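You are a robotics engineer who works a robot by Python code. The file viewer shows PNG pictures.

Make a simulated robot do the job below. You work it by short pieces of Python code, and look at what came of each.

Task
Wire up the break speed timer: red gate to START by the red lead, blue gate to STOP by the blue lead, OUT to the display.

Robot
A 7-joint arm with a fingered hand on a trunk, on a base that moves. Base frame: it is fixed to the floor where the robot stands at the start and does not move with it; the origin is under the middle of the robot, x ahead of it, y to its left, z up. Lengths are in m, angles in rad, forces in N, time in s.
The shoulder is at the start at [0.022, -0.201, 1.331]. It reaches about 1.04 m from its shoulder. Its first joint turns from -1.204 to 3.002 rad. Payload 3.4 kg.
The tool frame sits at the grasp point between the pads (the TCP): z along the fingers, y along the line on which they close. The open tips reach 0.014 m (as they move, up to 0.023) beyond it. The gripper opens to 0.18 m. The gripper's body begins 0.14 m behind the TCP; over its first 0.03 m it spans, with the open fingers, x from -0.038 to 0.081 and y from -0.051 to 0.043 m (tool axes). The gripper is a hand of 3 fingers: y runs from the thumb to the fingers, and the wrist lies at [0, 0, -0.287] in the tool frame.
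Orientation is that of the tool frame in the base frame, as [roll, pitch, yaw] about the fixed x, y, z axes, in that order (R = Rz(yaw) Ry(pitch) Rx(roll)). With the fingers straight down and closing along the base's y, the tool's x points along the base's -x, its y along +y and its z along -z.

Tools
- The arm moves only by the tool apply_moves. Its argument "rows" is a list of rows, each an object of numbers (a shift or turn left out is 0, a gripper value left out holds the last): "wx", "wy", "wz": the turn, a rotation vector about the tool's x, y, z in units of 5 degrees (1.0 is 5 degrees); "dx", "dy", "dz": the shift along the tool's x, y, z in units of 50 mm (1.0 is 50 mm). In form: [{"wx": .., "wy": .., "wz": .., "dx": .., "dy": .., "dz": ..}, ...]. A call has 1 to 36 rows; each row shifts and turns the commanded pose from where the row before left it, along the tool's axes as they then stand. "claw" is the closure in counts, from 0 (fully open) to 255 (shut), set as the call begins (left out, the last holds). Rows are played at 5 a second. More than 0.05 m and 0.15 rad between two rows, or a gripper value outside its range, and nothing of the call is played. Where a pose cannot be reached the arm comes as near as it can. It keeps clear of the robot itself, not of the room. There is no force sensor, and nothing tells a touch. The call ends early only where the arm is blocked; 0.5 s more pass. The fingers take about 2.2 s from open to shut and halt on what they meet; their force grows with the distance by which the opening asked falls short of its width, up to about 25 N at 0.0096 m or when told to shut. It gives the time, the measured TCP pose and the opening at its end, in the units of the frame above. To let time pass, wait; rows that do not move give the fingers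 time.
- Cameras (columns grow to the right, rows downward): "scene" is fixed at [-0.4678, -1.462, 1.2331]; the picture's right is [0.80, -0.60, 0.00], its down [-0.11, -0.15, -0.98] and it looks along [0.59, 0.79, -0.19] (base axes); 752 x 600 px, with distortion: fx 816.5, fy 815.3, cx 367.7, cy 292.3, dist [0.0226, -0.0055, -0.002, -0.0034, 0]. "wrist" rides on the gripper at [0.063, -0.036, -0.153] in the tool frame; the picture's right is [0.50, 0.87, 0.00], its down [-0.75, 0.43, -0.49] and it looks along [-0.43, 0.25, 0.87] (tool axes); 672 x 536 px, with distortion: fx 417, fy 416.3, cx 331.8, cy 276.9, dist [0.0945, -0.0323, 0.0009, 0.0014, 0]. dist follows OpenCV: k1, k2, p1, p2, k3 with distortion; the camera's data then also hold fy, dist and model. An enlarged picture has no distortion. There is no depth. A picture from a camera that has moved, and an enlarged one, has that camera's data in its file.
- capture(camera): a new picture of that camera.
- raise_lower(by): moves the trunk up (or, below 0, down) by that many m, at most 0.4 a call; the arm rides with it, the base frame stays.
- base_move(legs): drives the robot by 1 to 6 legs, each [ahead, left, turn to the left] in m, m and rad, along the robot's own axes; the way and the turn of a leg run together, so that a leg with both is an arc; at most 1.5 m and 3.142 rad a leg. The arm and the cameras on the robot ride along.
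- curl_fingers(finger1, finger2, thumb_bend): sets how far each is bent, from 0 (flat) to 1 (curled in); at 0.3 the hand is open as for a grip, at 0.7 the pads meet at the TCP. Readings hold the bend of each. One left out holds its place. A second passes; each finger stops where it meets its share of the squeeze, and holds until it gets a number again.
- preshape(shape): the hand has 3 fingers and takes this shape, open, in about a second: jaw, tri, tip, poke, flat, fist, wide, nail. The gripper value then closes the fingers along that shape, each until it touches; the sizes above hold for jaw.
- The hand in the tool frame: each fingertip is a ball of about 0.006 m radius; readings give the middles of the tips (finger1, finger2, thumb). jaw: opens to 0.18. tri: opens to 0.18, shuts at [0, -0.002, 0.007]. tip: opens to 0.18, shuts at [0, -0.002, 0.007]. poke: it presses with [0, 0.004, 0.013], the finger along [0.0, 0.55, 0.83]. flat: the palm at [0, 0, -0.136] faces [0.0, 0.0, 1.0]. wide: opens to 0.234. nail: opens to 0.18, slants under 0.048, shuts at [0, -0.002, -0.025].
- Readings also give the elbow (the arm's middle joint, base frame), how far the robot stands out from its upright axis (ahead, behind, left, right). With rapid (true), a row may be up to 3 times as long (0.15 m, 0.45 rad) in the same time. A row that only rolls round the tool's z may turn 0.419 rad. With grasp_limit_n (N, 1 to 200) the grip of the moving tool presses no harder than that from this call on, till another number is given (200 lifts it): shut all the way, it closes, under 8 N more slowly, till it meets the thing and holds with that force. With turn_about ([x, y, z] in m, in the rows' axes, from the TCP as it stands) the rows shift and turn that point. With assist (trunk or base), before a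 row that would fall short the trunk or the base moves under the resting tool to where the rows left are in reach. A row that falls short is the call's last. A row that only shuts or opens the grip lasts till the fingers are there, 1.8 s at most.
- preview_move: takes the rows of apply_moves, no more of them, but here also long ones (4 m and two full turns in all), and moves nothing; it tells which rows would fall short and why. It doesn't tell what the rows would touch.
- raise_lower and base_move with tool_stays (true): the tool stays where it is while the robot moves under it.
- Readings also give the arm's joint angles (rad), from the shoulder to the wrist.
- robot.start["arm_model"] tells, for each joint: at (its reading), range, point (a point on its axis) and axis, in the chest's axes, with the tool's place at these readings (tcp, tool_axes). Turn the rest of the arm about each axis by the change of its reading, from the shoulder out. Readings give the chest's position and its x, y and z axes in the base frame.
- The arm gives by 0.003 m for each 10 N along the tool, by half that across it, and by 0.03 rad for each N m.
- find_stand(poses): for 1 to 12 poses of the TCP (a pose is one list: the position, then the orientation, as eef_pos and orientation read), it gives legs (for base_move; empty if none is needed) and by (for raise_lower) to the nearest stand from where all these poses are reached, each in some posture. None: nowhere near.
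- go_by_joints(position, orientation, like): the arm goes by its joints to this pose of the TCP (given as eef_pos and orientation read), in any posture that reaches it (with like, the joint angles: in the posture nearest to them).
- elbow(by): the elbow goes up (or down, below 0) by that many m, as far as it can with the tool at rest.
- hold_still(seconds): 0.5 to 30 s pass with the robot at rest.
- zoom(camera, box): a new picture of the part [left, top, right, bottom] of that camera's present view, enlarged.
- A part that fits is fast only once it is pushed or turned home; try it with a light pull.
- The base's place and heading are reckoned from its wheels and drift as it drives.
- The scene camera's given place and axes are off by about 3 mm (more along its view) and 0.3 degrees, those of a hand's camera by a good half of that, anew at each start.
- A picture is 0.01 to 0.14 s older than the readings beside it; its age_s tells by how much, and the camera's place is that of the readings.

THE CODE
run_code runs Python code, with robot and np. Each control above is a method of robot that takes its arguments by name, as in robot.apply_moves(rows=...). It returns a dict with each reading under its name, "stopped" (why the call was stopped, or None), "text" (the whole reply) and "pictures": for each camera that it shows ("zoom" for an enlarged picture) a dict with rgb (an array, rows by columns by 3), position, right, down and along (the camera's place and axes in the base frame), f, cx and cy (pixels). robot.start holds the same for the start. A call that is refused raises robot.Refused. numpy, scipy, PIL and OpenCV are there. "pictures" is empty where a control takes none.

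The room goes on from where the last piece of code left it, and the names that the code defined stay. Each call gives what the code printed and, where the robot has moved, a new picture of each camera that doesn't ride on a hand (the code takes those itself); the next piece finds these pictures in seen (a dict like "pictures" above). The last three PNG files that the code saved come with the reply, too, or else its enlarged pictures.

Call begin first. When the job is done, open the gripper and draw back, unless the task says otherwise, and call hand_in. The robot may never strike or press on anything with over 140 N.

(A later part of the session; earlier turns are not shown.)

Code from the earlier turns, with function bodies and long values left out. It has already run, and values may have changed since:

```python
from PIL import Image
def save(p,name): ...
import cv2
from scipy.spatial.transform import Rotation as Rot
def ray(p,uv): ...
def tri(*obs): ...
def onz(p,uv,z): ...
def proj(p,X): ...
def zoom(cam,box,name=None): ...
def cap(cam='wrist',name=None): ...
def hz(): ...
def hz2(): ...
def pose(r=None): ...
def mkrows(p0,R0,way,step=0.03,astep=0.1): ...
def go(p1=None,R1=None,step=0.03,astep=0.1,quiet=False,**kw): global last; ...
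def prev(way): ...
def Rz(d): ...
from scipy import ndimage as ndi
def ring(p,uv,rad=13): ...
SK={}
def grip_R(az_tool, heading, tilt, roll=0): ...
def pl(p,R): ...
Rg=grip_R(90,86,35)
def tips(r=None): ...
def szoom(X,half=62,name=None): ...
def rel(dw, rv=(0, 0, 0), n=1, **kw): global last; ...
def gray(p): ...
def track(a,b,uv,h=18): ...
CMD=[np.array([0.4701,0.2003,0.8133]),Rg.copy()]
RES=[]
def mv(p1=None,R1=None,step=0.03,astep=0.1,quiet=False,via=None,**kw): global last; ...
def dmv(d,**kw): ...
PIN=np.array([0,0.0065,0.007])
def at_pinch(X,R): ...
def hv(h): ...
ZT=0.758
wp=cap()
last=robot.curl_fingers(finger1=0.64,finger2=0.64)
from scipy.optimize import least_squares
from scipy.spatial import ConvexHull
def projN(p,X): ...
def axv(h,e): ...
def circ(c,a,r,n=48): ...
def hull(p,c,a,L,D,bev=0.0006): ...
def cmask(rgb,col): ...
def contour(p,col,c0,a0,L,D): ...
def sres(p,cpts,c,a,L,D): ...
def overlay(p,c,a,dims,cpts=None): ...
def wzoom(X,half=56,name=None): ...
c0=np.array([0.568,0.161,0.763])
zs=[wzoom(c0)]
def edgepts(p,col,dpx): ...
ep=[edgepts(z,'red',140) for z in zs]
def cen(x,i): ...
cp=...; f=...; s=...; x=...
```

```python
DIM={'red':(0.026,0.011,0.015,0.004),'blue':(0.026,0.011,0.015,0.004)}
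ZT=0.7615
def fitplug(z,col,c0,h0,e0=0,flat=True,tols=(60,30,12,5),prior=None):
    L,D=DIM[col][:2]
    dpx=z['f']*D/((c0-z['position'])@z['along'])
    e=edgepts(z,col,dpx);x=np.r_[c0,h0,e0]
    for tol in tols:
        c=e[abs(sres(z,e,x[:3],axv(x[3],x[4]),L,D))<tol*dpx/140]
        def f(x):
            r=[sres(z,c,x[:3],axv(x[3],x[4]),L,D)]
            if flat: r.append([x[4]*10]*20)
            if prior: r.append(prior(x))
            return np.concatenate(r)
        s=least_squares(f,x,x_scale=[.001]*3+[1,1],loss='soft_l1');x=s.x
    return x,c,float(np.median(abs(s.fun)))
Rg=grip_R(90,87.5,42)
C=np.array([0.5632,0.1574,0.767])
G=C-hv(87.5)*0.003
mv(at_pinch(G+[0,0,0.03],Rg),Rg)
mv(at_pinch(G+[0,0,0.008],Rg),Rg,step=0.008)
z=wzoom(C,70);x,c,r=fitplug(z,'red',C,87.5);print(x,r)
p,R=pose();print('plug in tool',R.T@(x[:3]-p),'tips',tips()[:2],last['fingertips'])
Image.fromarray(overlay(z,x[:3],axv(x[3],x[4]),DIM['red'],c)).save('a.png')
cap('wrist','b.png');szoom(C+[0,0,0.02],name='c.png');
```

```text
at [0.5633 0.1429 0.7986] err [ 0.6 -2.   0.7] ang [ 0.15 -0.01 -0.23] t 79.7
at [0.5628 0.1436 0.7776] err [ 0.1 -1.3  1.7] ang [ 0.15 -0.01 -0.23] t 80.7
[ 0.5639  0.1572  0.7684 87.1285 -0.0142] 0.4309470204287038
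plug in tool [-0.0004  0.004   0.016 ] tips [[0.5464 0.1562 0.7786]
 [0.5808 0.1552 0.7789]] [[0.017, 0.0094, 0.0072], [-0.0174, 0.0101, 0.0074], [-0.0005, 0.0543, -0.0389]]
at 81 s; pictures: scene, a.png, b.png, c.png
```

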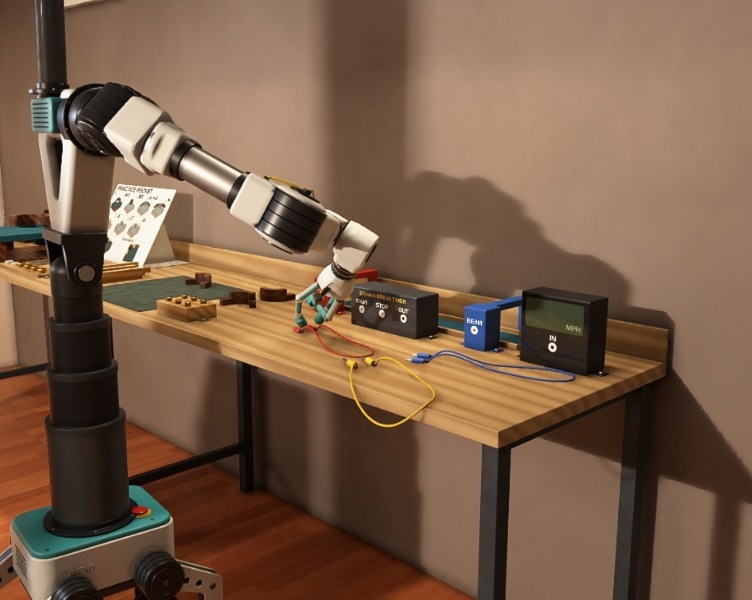

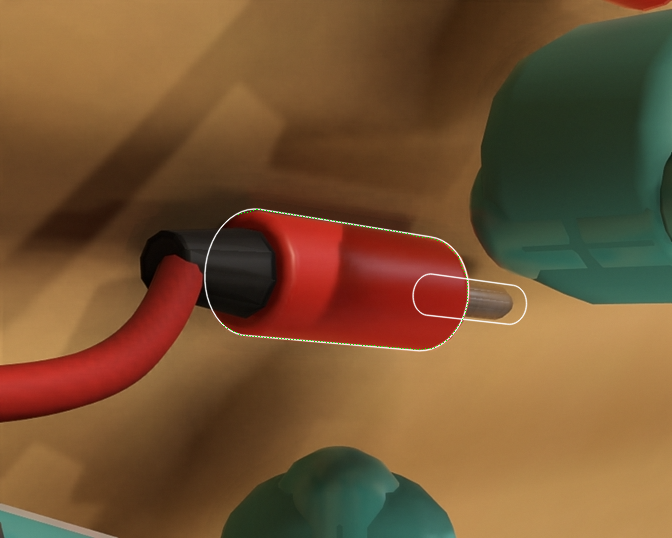

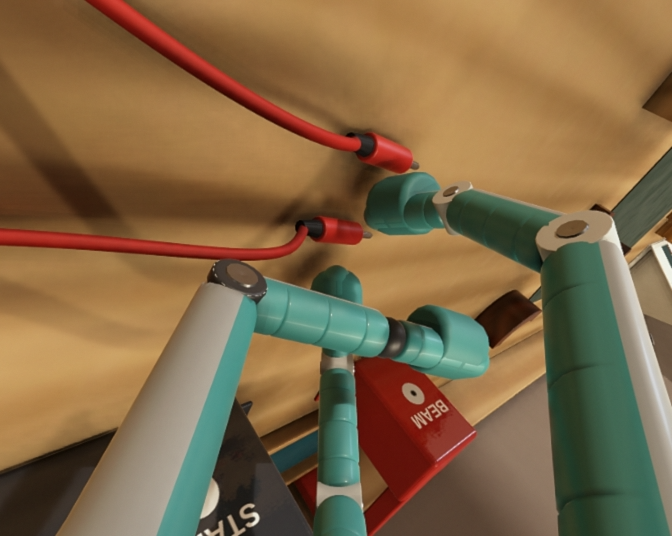

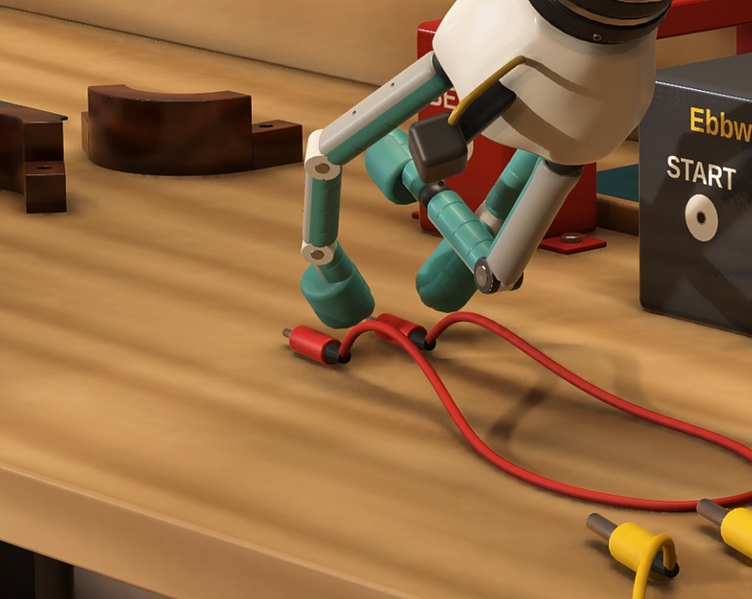

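```python
DIM={'red':(0.026,0.011,0.013,0.0035),'blue':(0.026,0.011,0.013,0.0035)}
dmv([0.0003,0,-0.0055],step=0.003)
print(tips()[:2])
last=robot.curl_fingers(finger1=0.75,finger2=0.75)
print(last['bend'],last['fingertips'],last['width'])
last=robot.hold_still(seconds=0.5)
print(last['bend'],last['fingertips'],last['width'],last['eef_pos'])
z=wzoom(C,70);x,c,r=fitplug(z,'red',C,87.5);print(x,r)
i1=overlay(z,x[:3],axv(x[3],x[4]),DIM['red'],c)
s1=szoom(C+[0,0,0.02])
dmv([0,0,0.016],step=0.004)
print(last['bend'],last['fingertips'],last['width'])
z=wzoom(C+[0,0,0.016],70);x,c,r=fitplug(z,'red',C+[0,0,0.016],87.5,flat=False);print(x,r)
i2=overlay(z,x[:3],axv(x[3],x[4]),DIM['red'],c)
Image.fromarray(np.hstack([i1,i2])).save('p1.png')
s2=szoom(C+[0,0,0.02]);Image.fromarray(np.hstack([s1['rgb'],s2['rgb']])).save('p2.png')
```

```text
at [0.5635 0.1438 0.7728] err [ 0.5 -1.1  2.4] ang [ 0.15 -0.01 -0.23] t 81.5
[[0.5471 0.1564 0.7738]
 [0.5815 0.1554 0.7741]]
[0.7, 0.7, 1.0] [[0.0085, 0.0005, 0.0041], [-0.0075, 0.001, 0.0032], [-0.0005, 0.0543, -0.0389]] 0.0533
[0.7, 0.7, 1.0] [[0.0081, 0.0008, 0.0038], [-0.0075, 0.001, 0.0032], [-0.0005, 0.0543, -0.0389]] 0.0533 [0.5622, 0.1442, 0.7742]
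[ 0.5639  0.1538  0.7664 87.769   0.0033] 0.4765998600156536
at [0.564  0.1428 0.7863] err [ 1.  -2.1 -0.1] ang [ 0.08 -0.23 -0.17] t 84.2
[0.72, 0.72, 1.0] [[0.0021, -0.0008, 0.0021], [-0.0028, 0.0006, 0.0021], [-0.0005, 0.0543, -0.0389]] 0.0532
[ 0.5531  0.1405  0.7961 82.9782 52.9584] 0.965509631930388
at 84 s; pictures: scene, p1.png, p2.png
```

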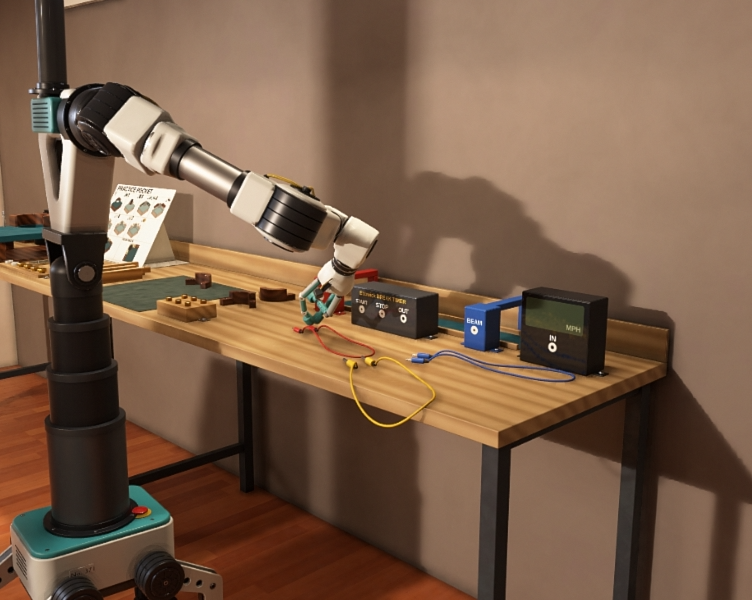

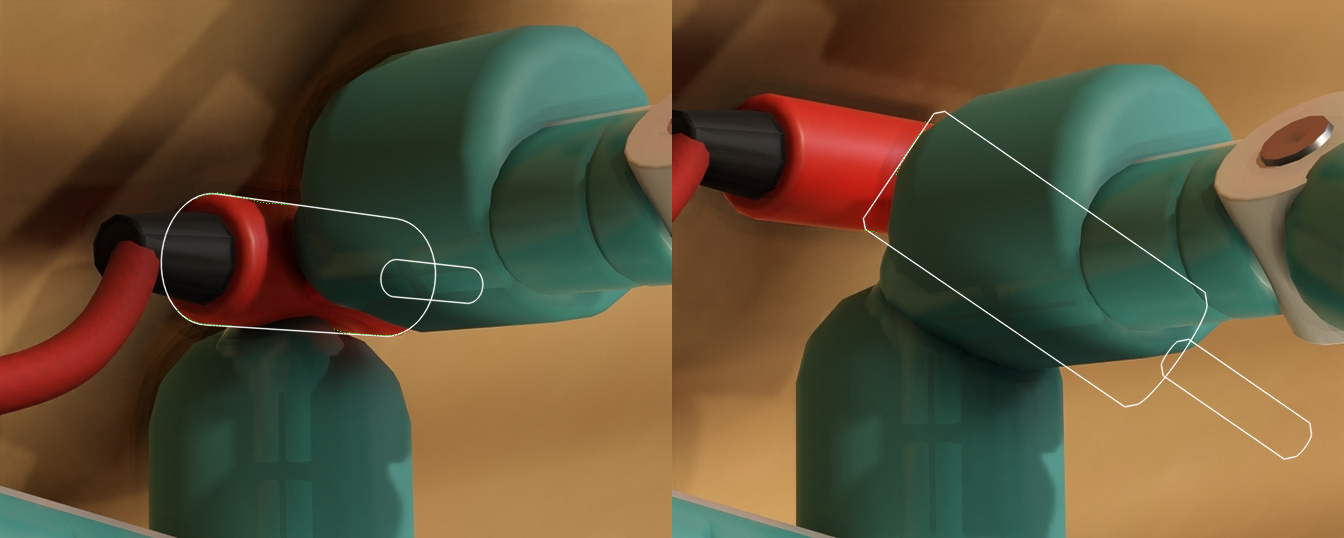

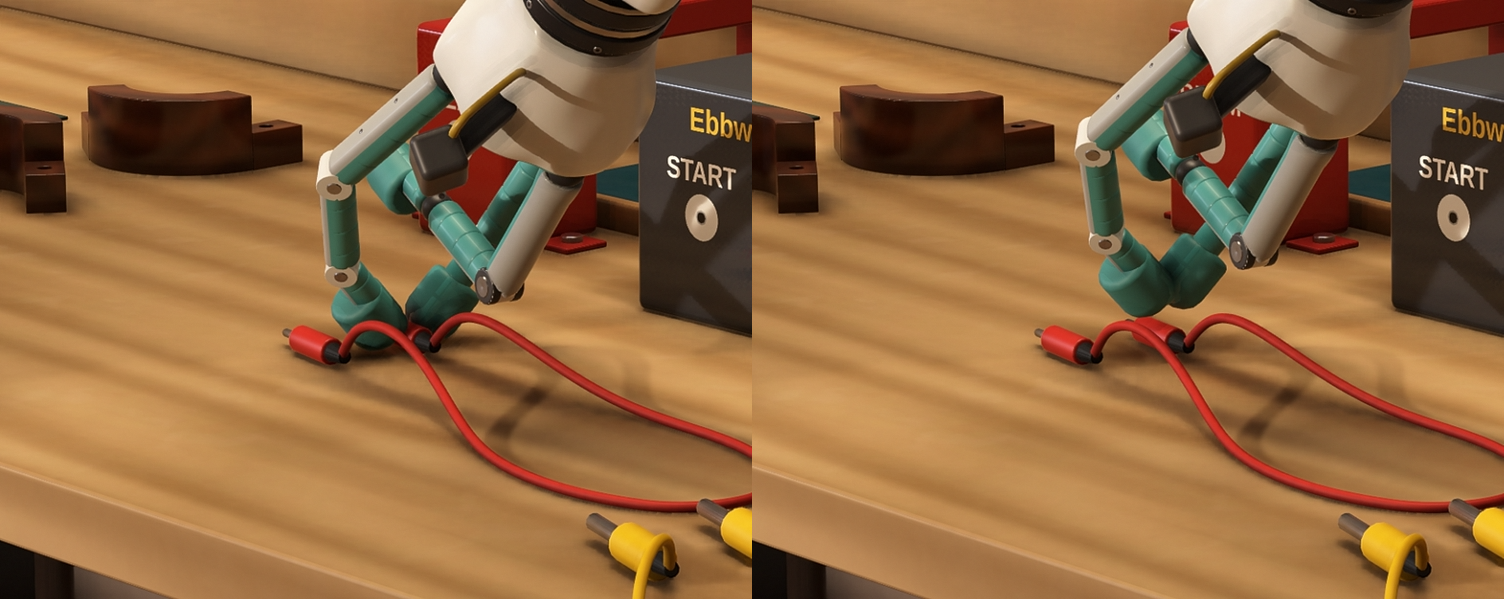

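```python
last=robot.curl_fingers(finger1=0.645,finger2=0.645)
print(last['fingertips'])
C=np.array([0.5639,0.1538,0.7665])
z=wzoom(C,70);x,c,r=fitplug(z,'red',C,87.5);print(x,r)
C=x[:3].copy();h=x[3]
Rg=grip_R(90,h,42)
G=C-hv(h)*0.001;G[2]=0.775
mv(at_pinch(G,Rg)+[-0.0005,0.001,0],Rg,step=0.004)
z=wzoom(C,70);x,c,r=fitplug(z,'red',C,87.5);print(x,r)
p,R=pose();print('plug in tool',R.T@(x[:3]-p),'tips',tips()[:2])
for i in range(3):
    dmv([0,0,-0.003],step=0.003);print(tips()[:2,2])
    if last['eef_pos'][2]<0.7688:break
z=wzoom(C,70);x,c,r=fitplug(z,'red',C,87.5);print(x,r)
p,R=pose();print('plug in tool',R.T@(x[:3]-p),'tips',tips()[:2])
Image.fromarray(overlay(z,x[:3],axv(x[3],x[4]),DIM['red'],c)).save('p1.png');szoom(C+[0,0,0.02],name='p2.png');
```

```text
[[0.0167, 0.0101, 0.0063], [-0.017, 0.0096, 0.0068], [-0.0005, 0.0543, -0.0389]]
[ 0.5642  0.1512  0.7673 87.6795 -0.0095] 0.38514888407115677
at [0.5636 0.1426 0.7778] err [0.3 0.9 1.9] ang [ 0.14 -0.06  0.17] t 86.0
[ 0.562   0.1525  0.7664 87.5476 -0.0139] 0.452517581485921
plug in tool [ 0.002  -0.0004  0.0151] tips [[0.5474 0.1549 0.7799]
 [0.581  0.1536 0.7792]]
at [0.5631 0.1422 0.7748] err [-0.2  0.5  1.9] ang [ 0.2  -0.01  0.22] t 86.6
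[0.7769 0.7762]
at [0.5628 0.141  0.7727] err [-0.5 -0.7  2.8] ang [ 0.2  -0.01  0.22] t 87.2
[0.7748 0.7741]
at [0.5622 0.1412 0.7684] err [-1.1 -0.5  1.5] ang [ 0.09 -0.    0.11] t 87.8
[0.7705 0.7698]
[ 0.5618  0.1524  0.767  87.747  -0.0106] 0.4767205268196335
plug in tool [0.0008 0.0074 0.0086] tips [[0.546  0.1536 0.7705]
 [0.5796 0.1522 0.7698]]
at 88 s; pictures: scene, p1.png, p2.png
```

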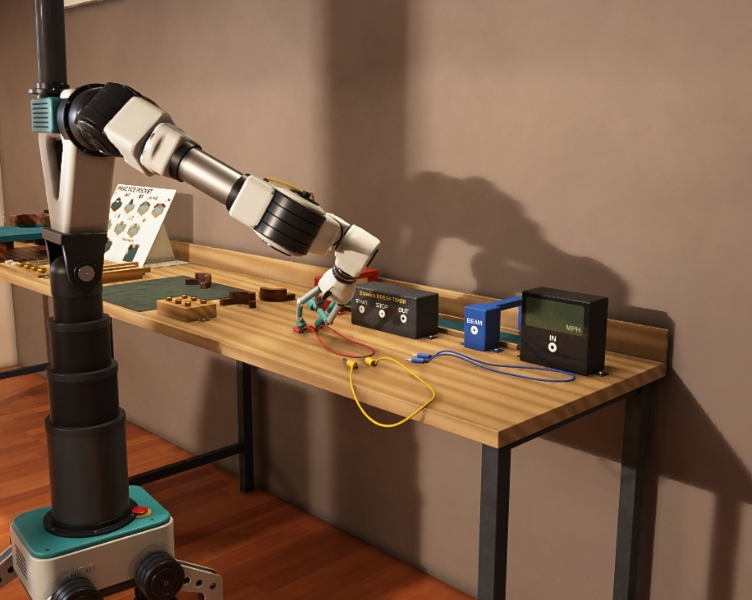

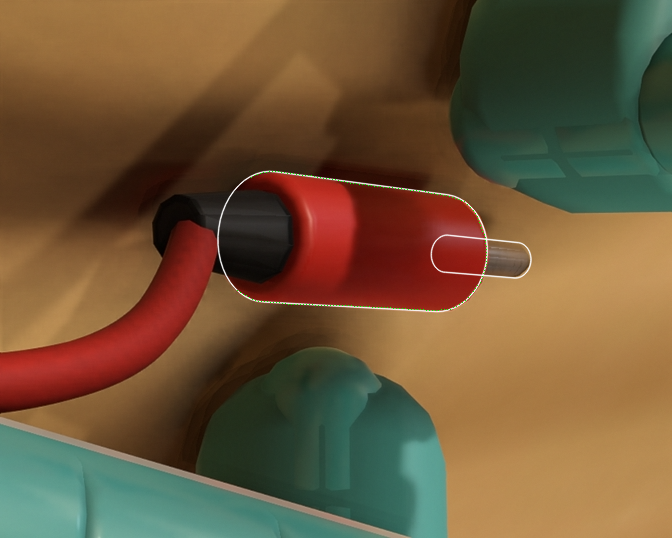

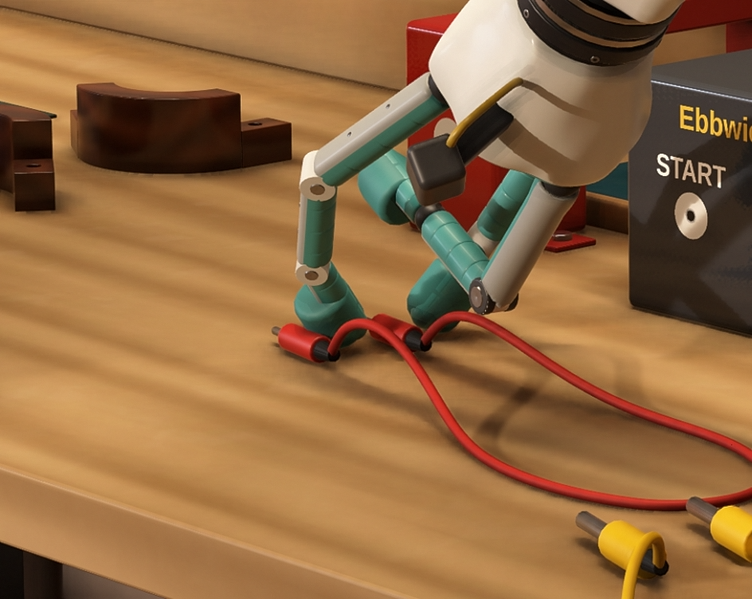

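```python
dmv([0,0,-0.0012])
ims=[]
for b in [0.665,0.68,0.695]:
    last=robot.curl_fingers(finger1=b,finger2=b)
    z=wzoom(C,70);x,c,r=fitplug(z,'red',x[:3],87.5);p,R=pose()
    print(b,last['bend'],last['fingertips'][:2],p,'tips z',tips()[:2,2],'plug',x,R.T@(x[:3]-p))
    ims.append(overlay(z,x[:3],axv(x[3],x[4]),DIM['red'],c))
Image.fromarray(np.hstack(ims)).save('p1.png')
```

```text
at [0.5632 0.1422 0.7675] err [-0.1  0.5  1.8] ang [ 0.09 -0.    0.11] t 88.5
0.665 [0.66, 0.66, 1.0] [[0.0132, 0.0075, 0.008], [-0.0135, 0.0082, 0.0081]] [0.5631 0.1419 0.768 ] tips z [0.7671 0.7675] plug [ 0.5635  0.1516  0.7669 87.9748 -0.0055] [-0.      0.0065  0.0073]
0.68 [0.69, 0.67, 1.0] [[0.0072, 0.005, 0.006], [-0.0119, 0.0052, 0.0071]] [0.5627 0.1387 0.7681] tips z [0.767  0.7664] plug [ 0.5675  0.15    0.7667 87.9162  0.0021] [-0.0044  0.0075  0.0087]
0.695 [0.67, 0.69, 1.0] [[0.0117, 0.0064, 0.008], [-0.0071, 0.0069, 0.0083]] [0.5627 0.1389 0.7679] tips z [0.7663 0.7664] plug [  0.558    0.1339   0.7785 113.0015  -0.0015] [ 0.0045  0.0033 -0.0113]
at 93 s; pictures: scene
```

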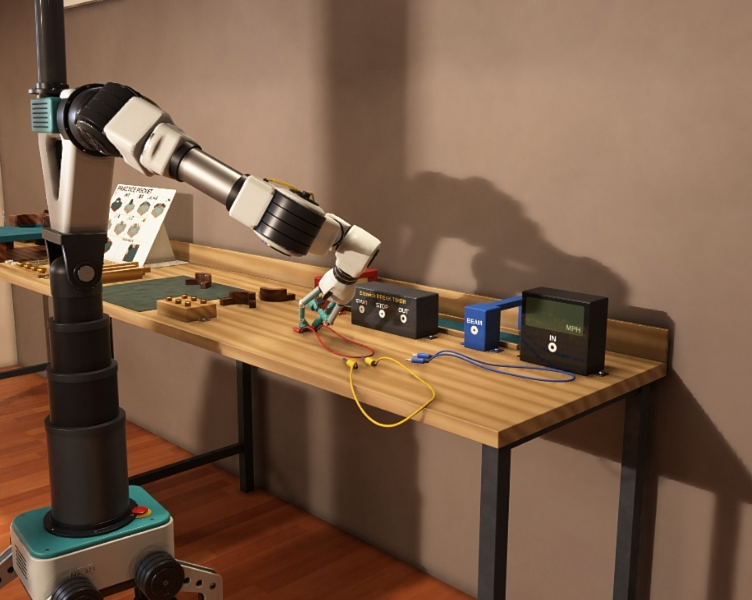

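View /workdir/runs/start0/p1.png

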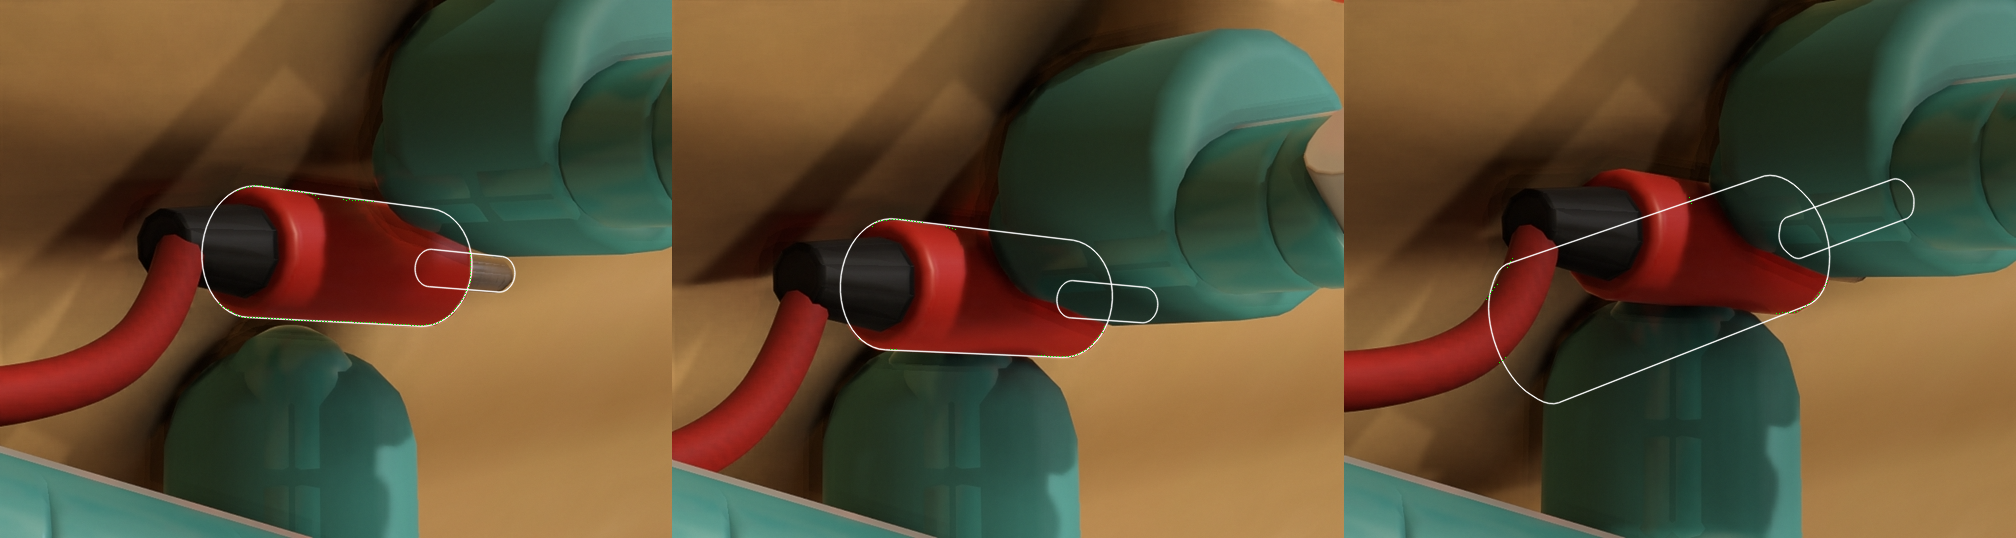

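```python
dmv([0,0,0.02],step=0.004)
print(last['bend'],last['fingertips'])
p,R=pose();Cg=p+R@np.array([0.002,0.007,0.008])
z=wzoom(Cg,70,'p1.png')
szoom(Cg,name='p2.png');
```

```text
at [0.5637 0.1412 0.7873] err [ 0.4 -0.5  1.6] ang [0.15 0.11 0.11] t 94.6
[0.73, 0.67, 1.0] [[-0.0037, -0.0004, 0.0025], [-0.0107, 0.0062, 0.008], [-0.0005, 0.0543, -0.0389]]
at 95 s; pictures: scene, p1.png, p2.png
```

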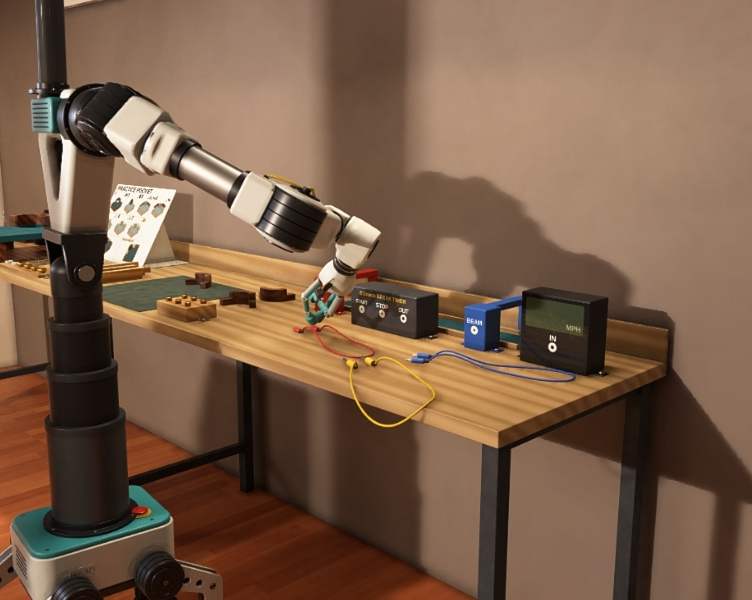

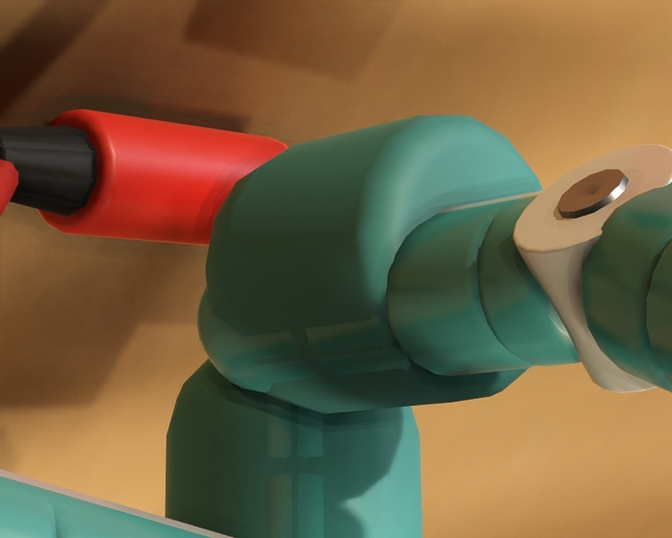

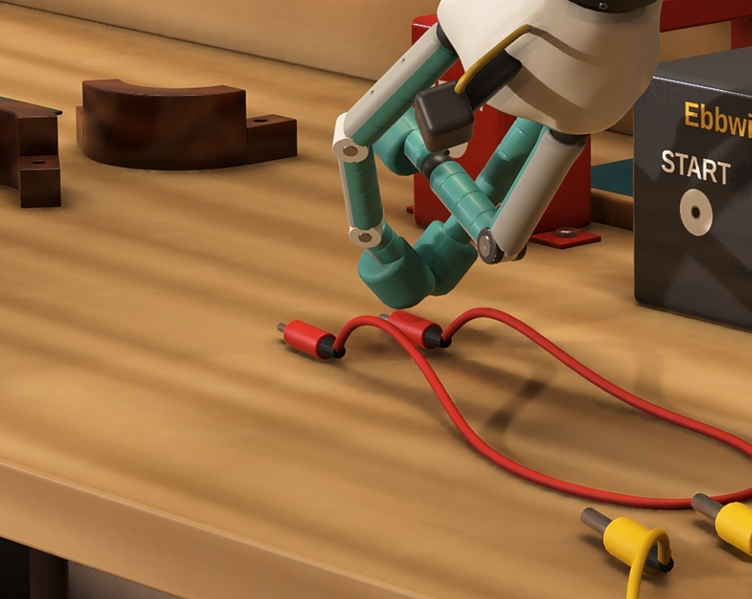

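```python
def locate(col,C0,h0,half=70):
    z=wzoom(C0,half);x,c,r=fitplug(z,col,np.array(C0,float),h0);return x,r,z,c
def land(C,h,tilt=42,back=0.001,az=90,zt=0.7675):
    R=grip_R(az,h,tilt)
    G=np.array(C)-hv(h)*back;G[2]=0.776
    T=at_pinch(G,R)
    mv(T,R,step=0.006,quiet=True)
    p,_=pose();e=p-T
    mv(np.r_[T[:2]-e[:2]*0.6,zt+0.003-e[2]*0.7],step=0.003,quiet=True)
    p,_=pose();e=p-np.r_[T[:2],zt]
    dmv([-e[0]*0.6,-e[1]*0.6,-e[2]],step=0.002)
last=robot.curl_fingers(finger1=0.645,finger2=0.645)
x,r,z,c=locate('red',[0.564,0.149,0.7665],88);print(x,r)
C=x[:3].copy();h=x[3]
land(C,h)
x,r,z,c=locate('red',C,h);p,R=pose();print(x,r,R.T@(x[:3]-p))
last=robot.apply_moves(rows=[{}],grasp_limit_n=6)
last=robot.curl_fingers(finger1=0.75,finger2=0.75)
print(last['bend'],last['fingertips'][:2],last['eef_pos'])
ims=[wzoom(C,70)['rgb']]
last=robot.hold_still(seconds=1)
print(last['bend'],last['fingertips'][:2],last['eef_pos'])
for i in range(2):
    dmv([0,0,0.004],step=0.002);print(last['bend'],last['fingertips'][:2])
    p,R=pose();ims.append(wzoom(p+R@np.array([0.0,0.007,0.008]),70)['rgb'])
Image.fromarray(np.hstack(ims)).save('p3.png')
```

```text
[ 0.5668  0.1493  0.7672 88.8584 -0.0098] 0.36700619158888514
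at [0.5661 0.1375 0.7684] err [-0.4 -1.1  2.1] ang [ 0.14 -0.12  0.02] t 97.9
[ 0.5665  0.1485  0.7679 88.9437 -0.0007] 0.422662716328432 [-0.0002  0.0078  0.0077]
[0.68, 0.69, 1.0] [[0.0097, 0.0049, 0.005], [-0.0102, 0.0052, 0.0046]] [0.566, 0.1375, 0.7687]
[0.69, 0.69, 1.0] [[0.0097, 0.0049, 0.005], [-0.0102, 0.0052, 0.0046]] [0.5659, 0.1374, 0.7686]
at [0.5661 0.1384 0.7714] err [-0.4 -0.2  1.1] ang [ 0.09 -0.06  0.02] t 100.9
[0.69, 0.69, 1.0] [[0.0091, 0.0034, 0.0059], [-0.0096, 0.0039, 0.0049]]
at [0.5659 0.1379 0.7749] err [-0.6 -0.7  0.6] ang [ 0.09 -0.17  0.02] t 101.5
[0.69, 0.69, 1.0] [[0.0091, 0.0034, 0.0059], [-0.0096, 0.0039, 0.0049]]
at 102 s; pictures: scene
```

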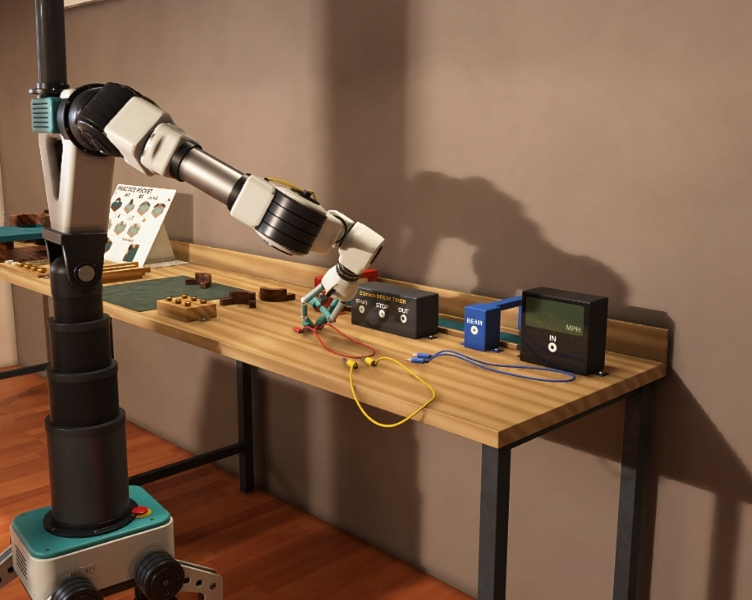

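```python
dmv([0,0,0.02],step=0.004);print(last['bend'],last['fingertips'][:2])
p,R=pose();Cg=p+R@np.array([0.0,0.006,0.007])
z=wzoom(Cg,70);ims.append(z['rgb'])
Image.fromarray(np.vstack([np.hstack(ims[:2]),np.hstack(ims[2:])])).save('q1.png')
s=szoom(Cg,name='q2.png')
```

```text
at [0.5657 0.1356 0.7965] err [-0.8 -3.   2.2] ang [ 0.26 -0.06  0.13] t 103.0
[0.69, 0.69, 1.0] [[0.0091, 0.0034, 0.0059], [-0.0096, 0.0039, 0.0049]]
at 103 s; pictures: scene, q1.png, q2.png
```

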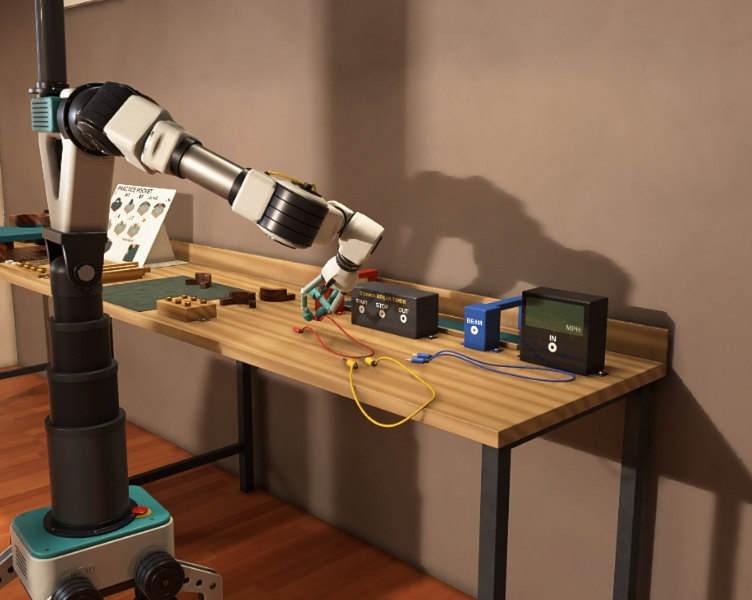

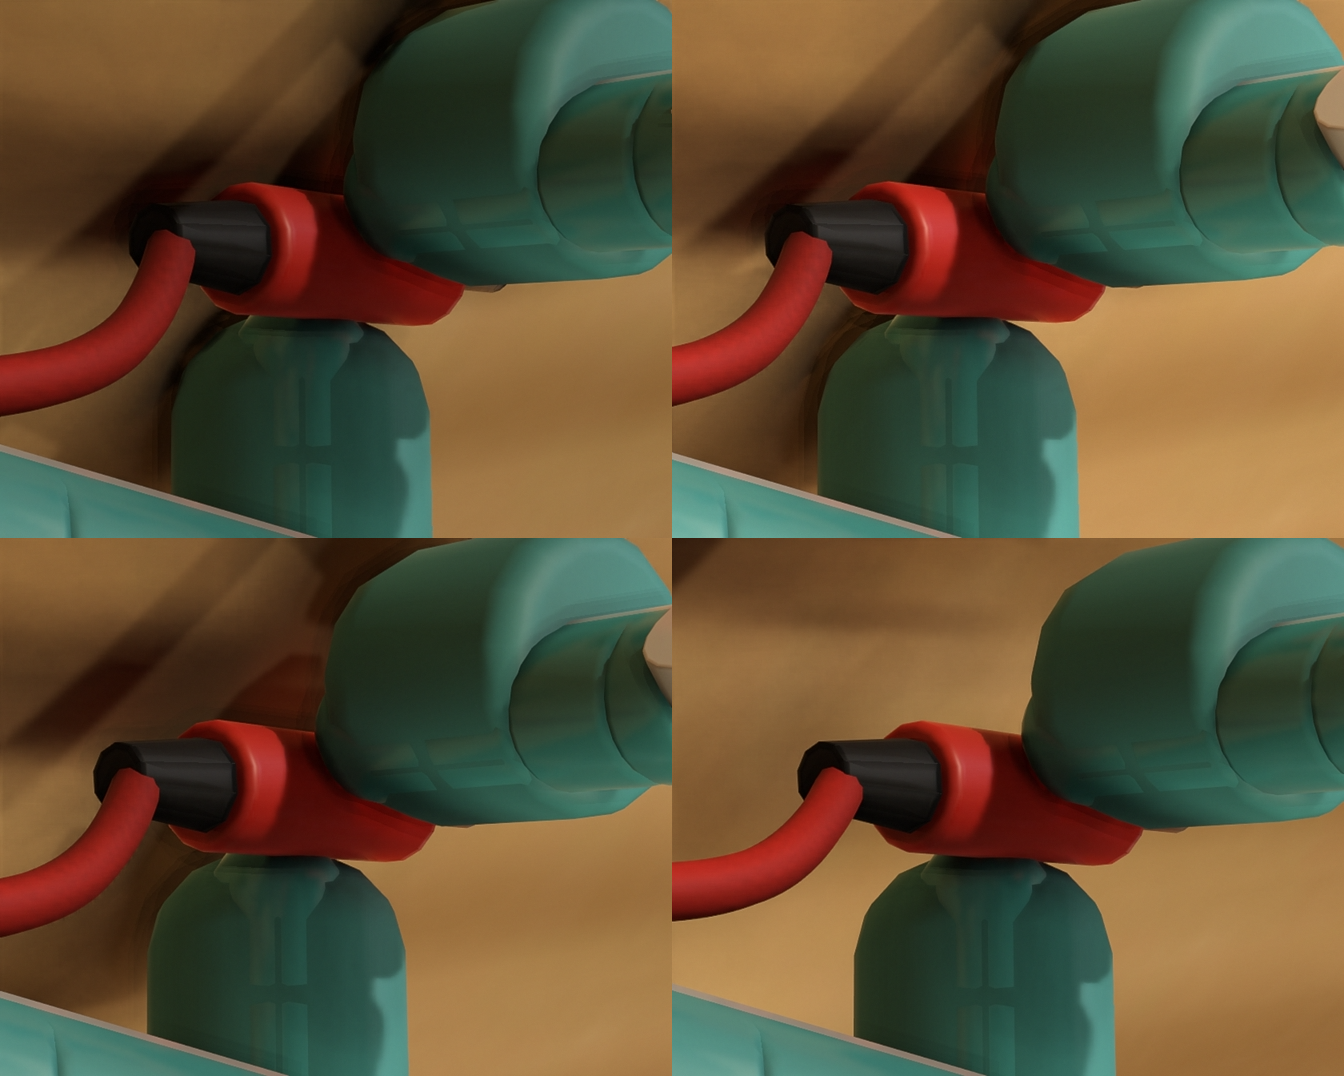

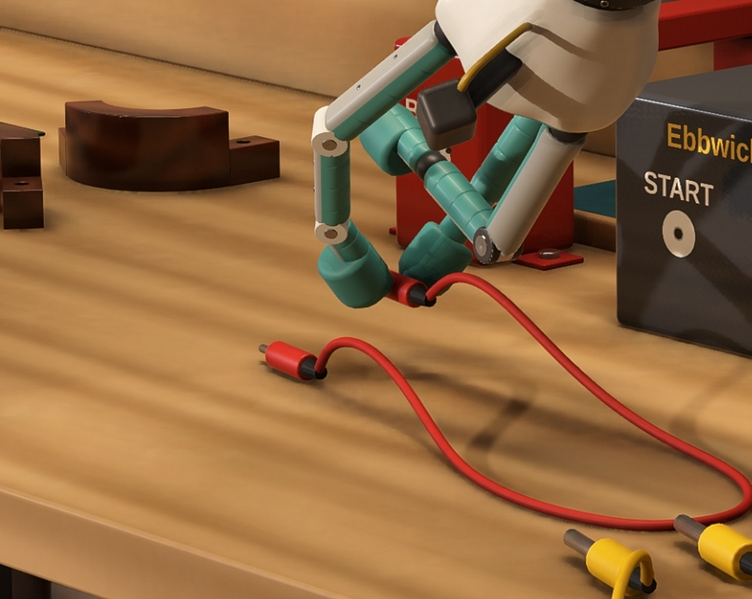

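```python
def he(a): return np.degrees(np.arctan2(a[1],a[0])),np.degrees(np.arcsin(a[2]/np.linalg.norm(a)))
HELD={'c':np.array([0,0.006,0.007]),'a':np.array([0,np.cos(np.radians(42)),np.sin(np.radians(42))])}
def inhand(col,half=70,tols=(25,12,6,4),upd=True):
    p,R=pose();c0=p+R@HELD['c'];h0,e0=he(R@HELD['a'])
    z=wzoom(c0,half)
    x,c,r=fitplug(z,col,c0,h0,e0,flat=False,tols=tols)
    a=axv(x[3],x[4]);ct=R.T@(x[:3]-p);at=R.T@a
    if upd: HELD['c']=ct;HELD['a']=at
    L,D,PL,PD=DIM[col]
    print('world c',x[:3],'h,e',np.round(x[3:],1),'tip',x[:3]+a*(L/2+PL),'| tool c',ct,'a',at,'res',round(r,2),len(c))
    return overlay(z,x[:3],a,DIM[col],c),z,x
i1,_,_=inhand('red')
U=hv(7.7)
Ri=grip_R(90,7.7,42)
def tip_to(X,R,col):
    L,D,PL,PD=DIM[col];return np.array(X)-R@(HELD['c']+HELD['a']*(L/2+PL))
T=tip_to(SK['RED']-U*0.05,Ri,'red');print(T)
prev([(T,Ri)])
mv(T,Ri,step=0.012,astep=0.07,via=[(CMD[0]+[0,0.01,0.025],CMD[1])])
print(last['bend'],last['fingertips'][:2])
i2,_,_=inhand('red')
Image.fromarray(np.hstack([i1,i2])).save('q1.png')
cap('wrist','q3.png')
s=szoom(SK['RED']-U*0.04,name='q2.png')
```

```text
world c [0.5669 0.1487 0.7925] h,e [90.4  2.7] tip [0.5668 0.1747 0.7938] | tool c [-0.001   0.0071  0.0118] a [0.0238 0.7708 0.6366] res 0.34 273
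[0.5917 0.2848 0.8108]
every row is in reach
fingertips at the last pose, as now bent (base frame): [[0.597, 0.298, 0.808], [0.6, 0.278, 0.809], [0.606, 0.289, 0.875]]
at [0.5917 0.2847 0.8121] err [ 0.  -0.1  1.3] ang [-0.21 -0.18 -0.12] t 108.4
[0.69, 0.69, 1.0] [[0.0083, 0.0031, 0.0056], [-0.0096, 0.0039, 0.0049]]
world c [0.603  0.2862 0.8088] h,e [20.8 17.8] tip [0.6261 0.295  0.8168] | tool c [0.     0.0062 0.0101] a [0.2162 0.893  0.3947] res 0.56 303
at 109 s; pictures: scene, q1.png, q3.png, q2.png
```

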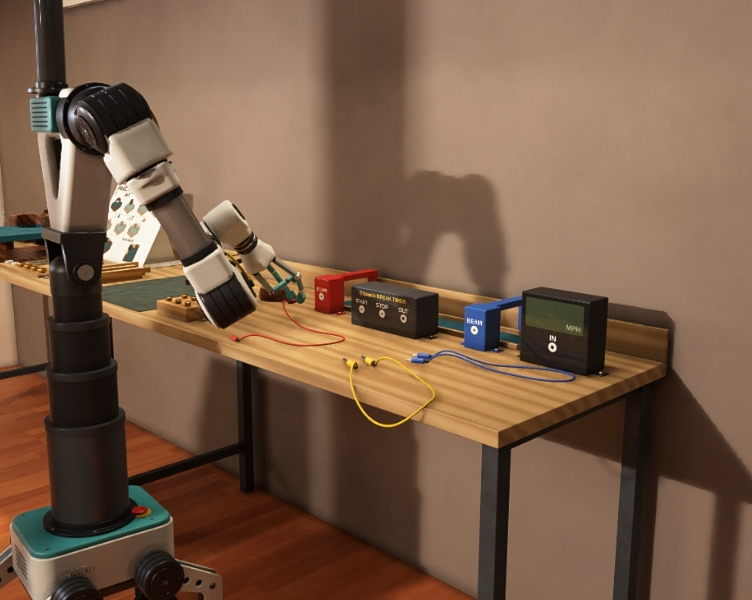

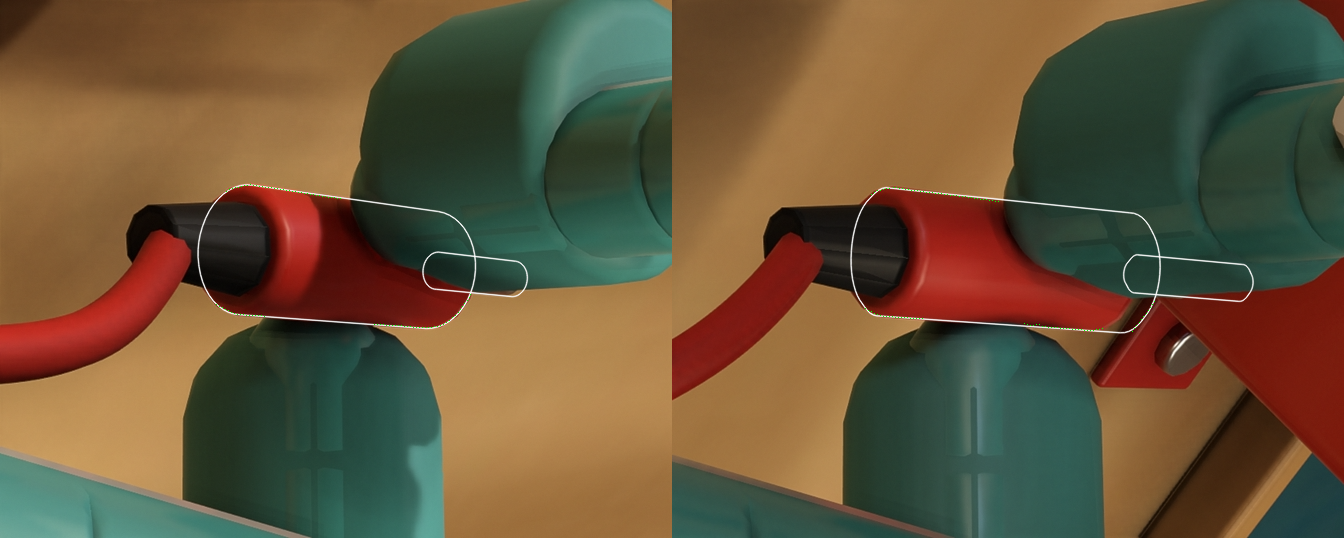

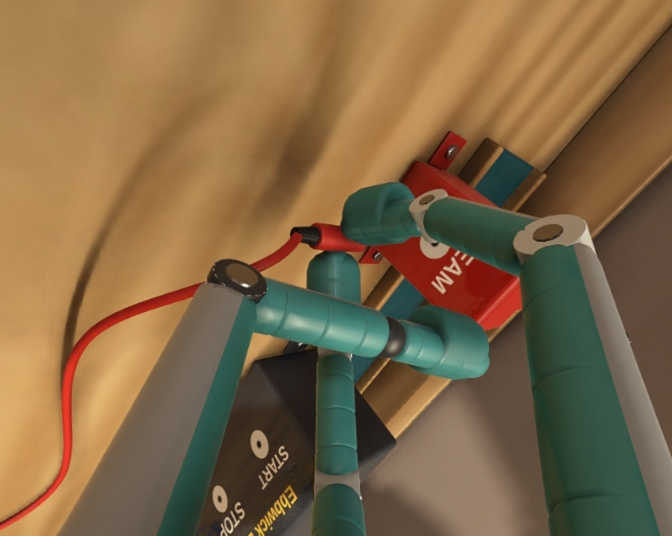

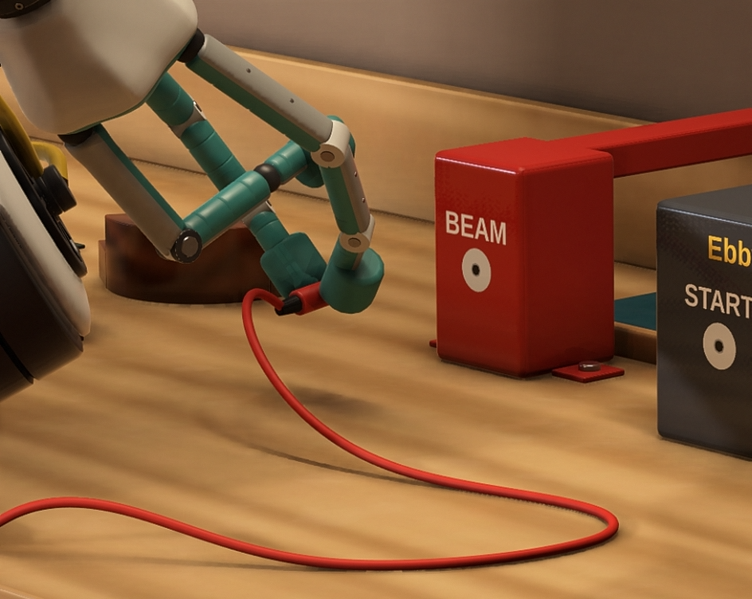

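```python
print(last['elbow'],last['joint angles'])
def darkpts(p,dpx):
    a=cv2.GaussianBlur(p['rgb'],(0,0),1.0).astype(float)+1
    R,G,B=a[...,0],a[...,1],a[...,2]
    m=(R<B*1.55+4)&(G<R*1.2+3)&(a.max(-1)<110)&(B<R*1.35+4)
    it=2 if dpx>60 else 1
    m=ndi.binary_closing(ndi.binary_opening(m,iterations=it),iterations=it);m=ndi.binary_fill_holes(m)
    cs,_=cv2.findContours(m.astype(np.uint8),cv2.RETR_EXTERNAL,cv2.CHAIN_APPROX_NONE)
    if not cs: return np.zeros((0,2))
    c=np.vstack([k[:,0,:] for k in cs]).astype(float)
    teal=ndi.binary_dilation(ndi.binary_opening((G>R*1.3)&(G>B*0.9),iterations=2),iterations=4)
    teal[:4]=teal[-4:]=True;teal[:,:4]=teal[:,-4:]=True
    return c[~teal[c[:,1].astype(int),c[:,0].astype(int)]]
def chull(p,c,a,L,cone):
    cl,d0,d1=cone
    return ConvexHull(projN(p,np.vstack([circ(c-a*L/2,a,d0/2),circ(c-a*(L/2+cl),a,d1/2)])))
def cres(p,cpts,c,a,L,cone):
    if len(cpts)==0: return np.zeros(0)
    H=chull(p,c,a,L,cone);return (cpts@H.equations[:,:2].T+H.equations[:,2]).max(1)+0.5
def drawH(im,H,col=(255,255,255)):
    cv2.polylines(im,[np.round(H.points[H.vertices]*16).astype(np.int32)],True,col,1,cv2.LINE_AA,4)
ims=[]
for z_ in zs[:2]:
    x,c,r=fitplug(z_,'red',np.array([0.5632,0.1574,0.7674]),87.5)
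    dp=darkpts(z_,140);cone=np.array([0.01,0.008,0.0055])
    for tol in [20,10,5,3]:
        d=dp[abs(cres(z_,dp,x[:3],hv(x[3]),0.026,cone))<tol]
        s=least_squares(lambda k:cres(z_,d,x[:3],hv(x[3]),0.026,k),cone,x_scale=.001,loss='soft_l1');cone=s.x
    print(x,cone,np.median(abs(s.fun)),len(d))
    im=overlay(z_,x[:3],hv(x[3]),DIM['red'],np.vstack([c,d]));drawH(im,chull(z_,x[:3],hv(x[3]),0.026,cone));ims.append(im)
Image.fromarray(np.hstack(ims)).save('q1.png')
cap('scene');zoom('scene',[200,270,350,380],'q2.png');
```

```text
[0.2396, -0.0443, 0.9138] [0.461, 0.297, -1.168, 1.99, -0.136, -1.522, 1.073]
[ 0.563   0.1585  0.7665 87.5498  0.0011] [0.0096 0.0073 0.0054] 0.7770792098073827 264
[ 0.5637  0.1577  0.7678 87.5741  0.0202] [0.0091 0.0075 0.0055] 0.3956039433910945 254
at 109 s; pictures: q1.png, q2.png
```

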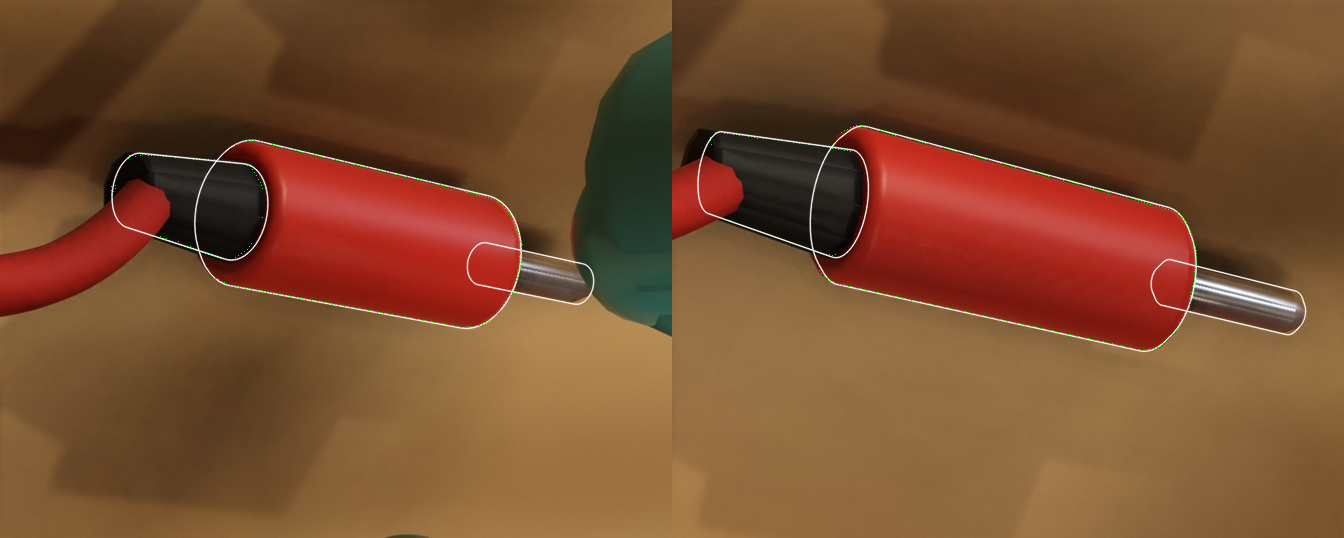

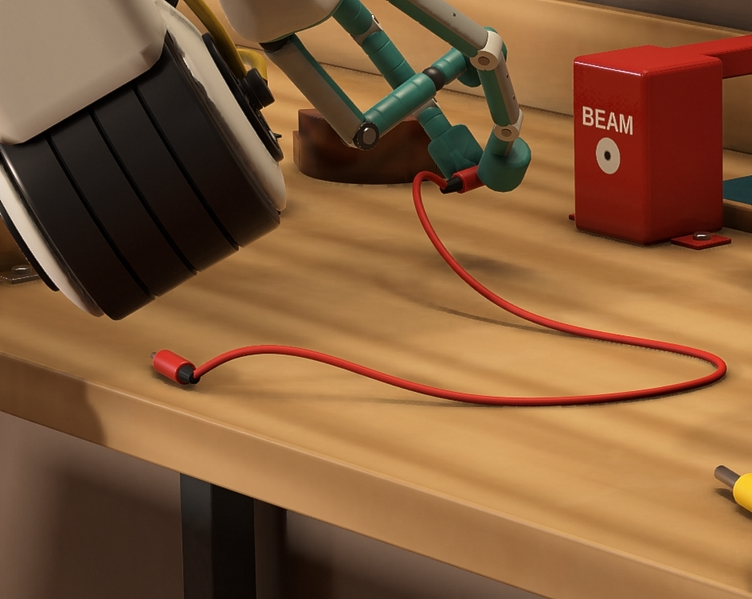

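```python
CONE={'red':(0.0103,0.0075,0.0054),'blue':(0.0103,0.0075,0.0054)}
def fitplug2(z,col,c0,h0,e0,tols=(25,12,6,4),prior=None):
    L,D=DIM[col][:2];cone=CONE[col]
    dpx=z['f']*D/((c0-z['position'])@z['along'])
    e=edgepts(z,col,dpx);dp=darkpts(z,dpx);x=np.r_[c0,h0,e0]
    for tol in tols:
        t=max(tol*dpx/140,2)
        c=e[abs(sres(z,e,x[:3],axv(x[3],x[4]),L,D))<t]
        d=dp[abs(cres(z,dp,x[:3],axv(x[3],x[4]),L,cone))<t] if len(dp) else dp
        def f(x):
            a=axv(x[3],x[4])
            r=[sres(z,c,x[:3],a,L,D),0.7*cres(z,d,x[:3],a,L,cone)]
            if prior: r.append(prior(x))
            return np.concatenate(r)
        s=least_squares(f,x,x_scale=[.001]*3+[1,1],loss='cauchy',f_scale=max(1,t/5));x=s.x
    return x,np.vstack([c,d]),float(np.median(abs(s.fun)))
def ov2(z,col,x,c=None):
    a=axv(x[3],x[4]);im=overlay(z,x[:3],a,DIM[col],c);drawH(im,chull(z,x[:3],a,DIM[col][0],CONE[col]));return im
def inhand(col,half=70,tols=(25,12,6,4),upd=True):
    p,R=pose();c0=p+R@HELD['c'];h0,e0=he(R@HELD['a'])
    z=wzoom(c0,half)
    x,c,r=fitplug2(z,col,c0,h0,e0,tols=tols)
    a=axv(x[3],x[4]);ct=R.T@(x[:3]-p);at=R.T@a
    if upd: HELD['c']=ct;HELD['a']=at
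    L,D,PL,PD=DIM[col]
    print('world c',x[:3],'h,e',np.round(x[3:],1),'tip',x[:3]+a*(L/2+PL),'| tool c',ct,'a',at,'res',round(r,2),len(c))
    return ov2(z,col,x,c),z,x
last=robot.elbow(by=0.1);print(last['elbow'],last['joint angles'],last['eef_pos'],last['fingertips'])
HELD={'c':np.array([0,0.0065,0.011]),'a':np.array([0.08,0.8,0.59])/np.linalg.norm([0.08,0.8,0.59])}
i1,z,x=inhand('red')
s=szoom(SK['RED']-U*0.04)
Image.fromarray(i1).save('q1.png')
im=cv2.resize(s['rgb'][220:380,220:420],None,fx=4,fy=4,interpolation=cv2.INTER_CUBIC);Image.fromarray(im).save('q2.png')
```

```text
[0.3461, -0.0979, 1.0157] [0.885, 0.445, -1.63, 2.033, 0.087, -1.501, 1.524] [0.5915, 0.2845, 0.8124] [[0.0083, 0.0031, 0.0056], [-0.0096, 0.0039, 0.0049], [-0.0005, 0.0543, -0.0389]]
world c [0.6032 0.286  0.808 ] h,e [16.8 12.8] tip [0.6275 0.2933 0.8138] | tool c [-0.      0.0058  0.0112] a [0.1555 0.861  0.4842] res 0.48 548
at 110 s; pictures: scene, q1.png, q2.png
```

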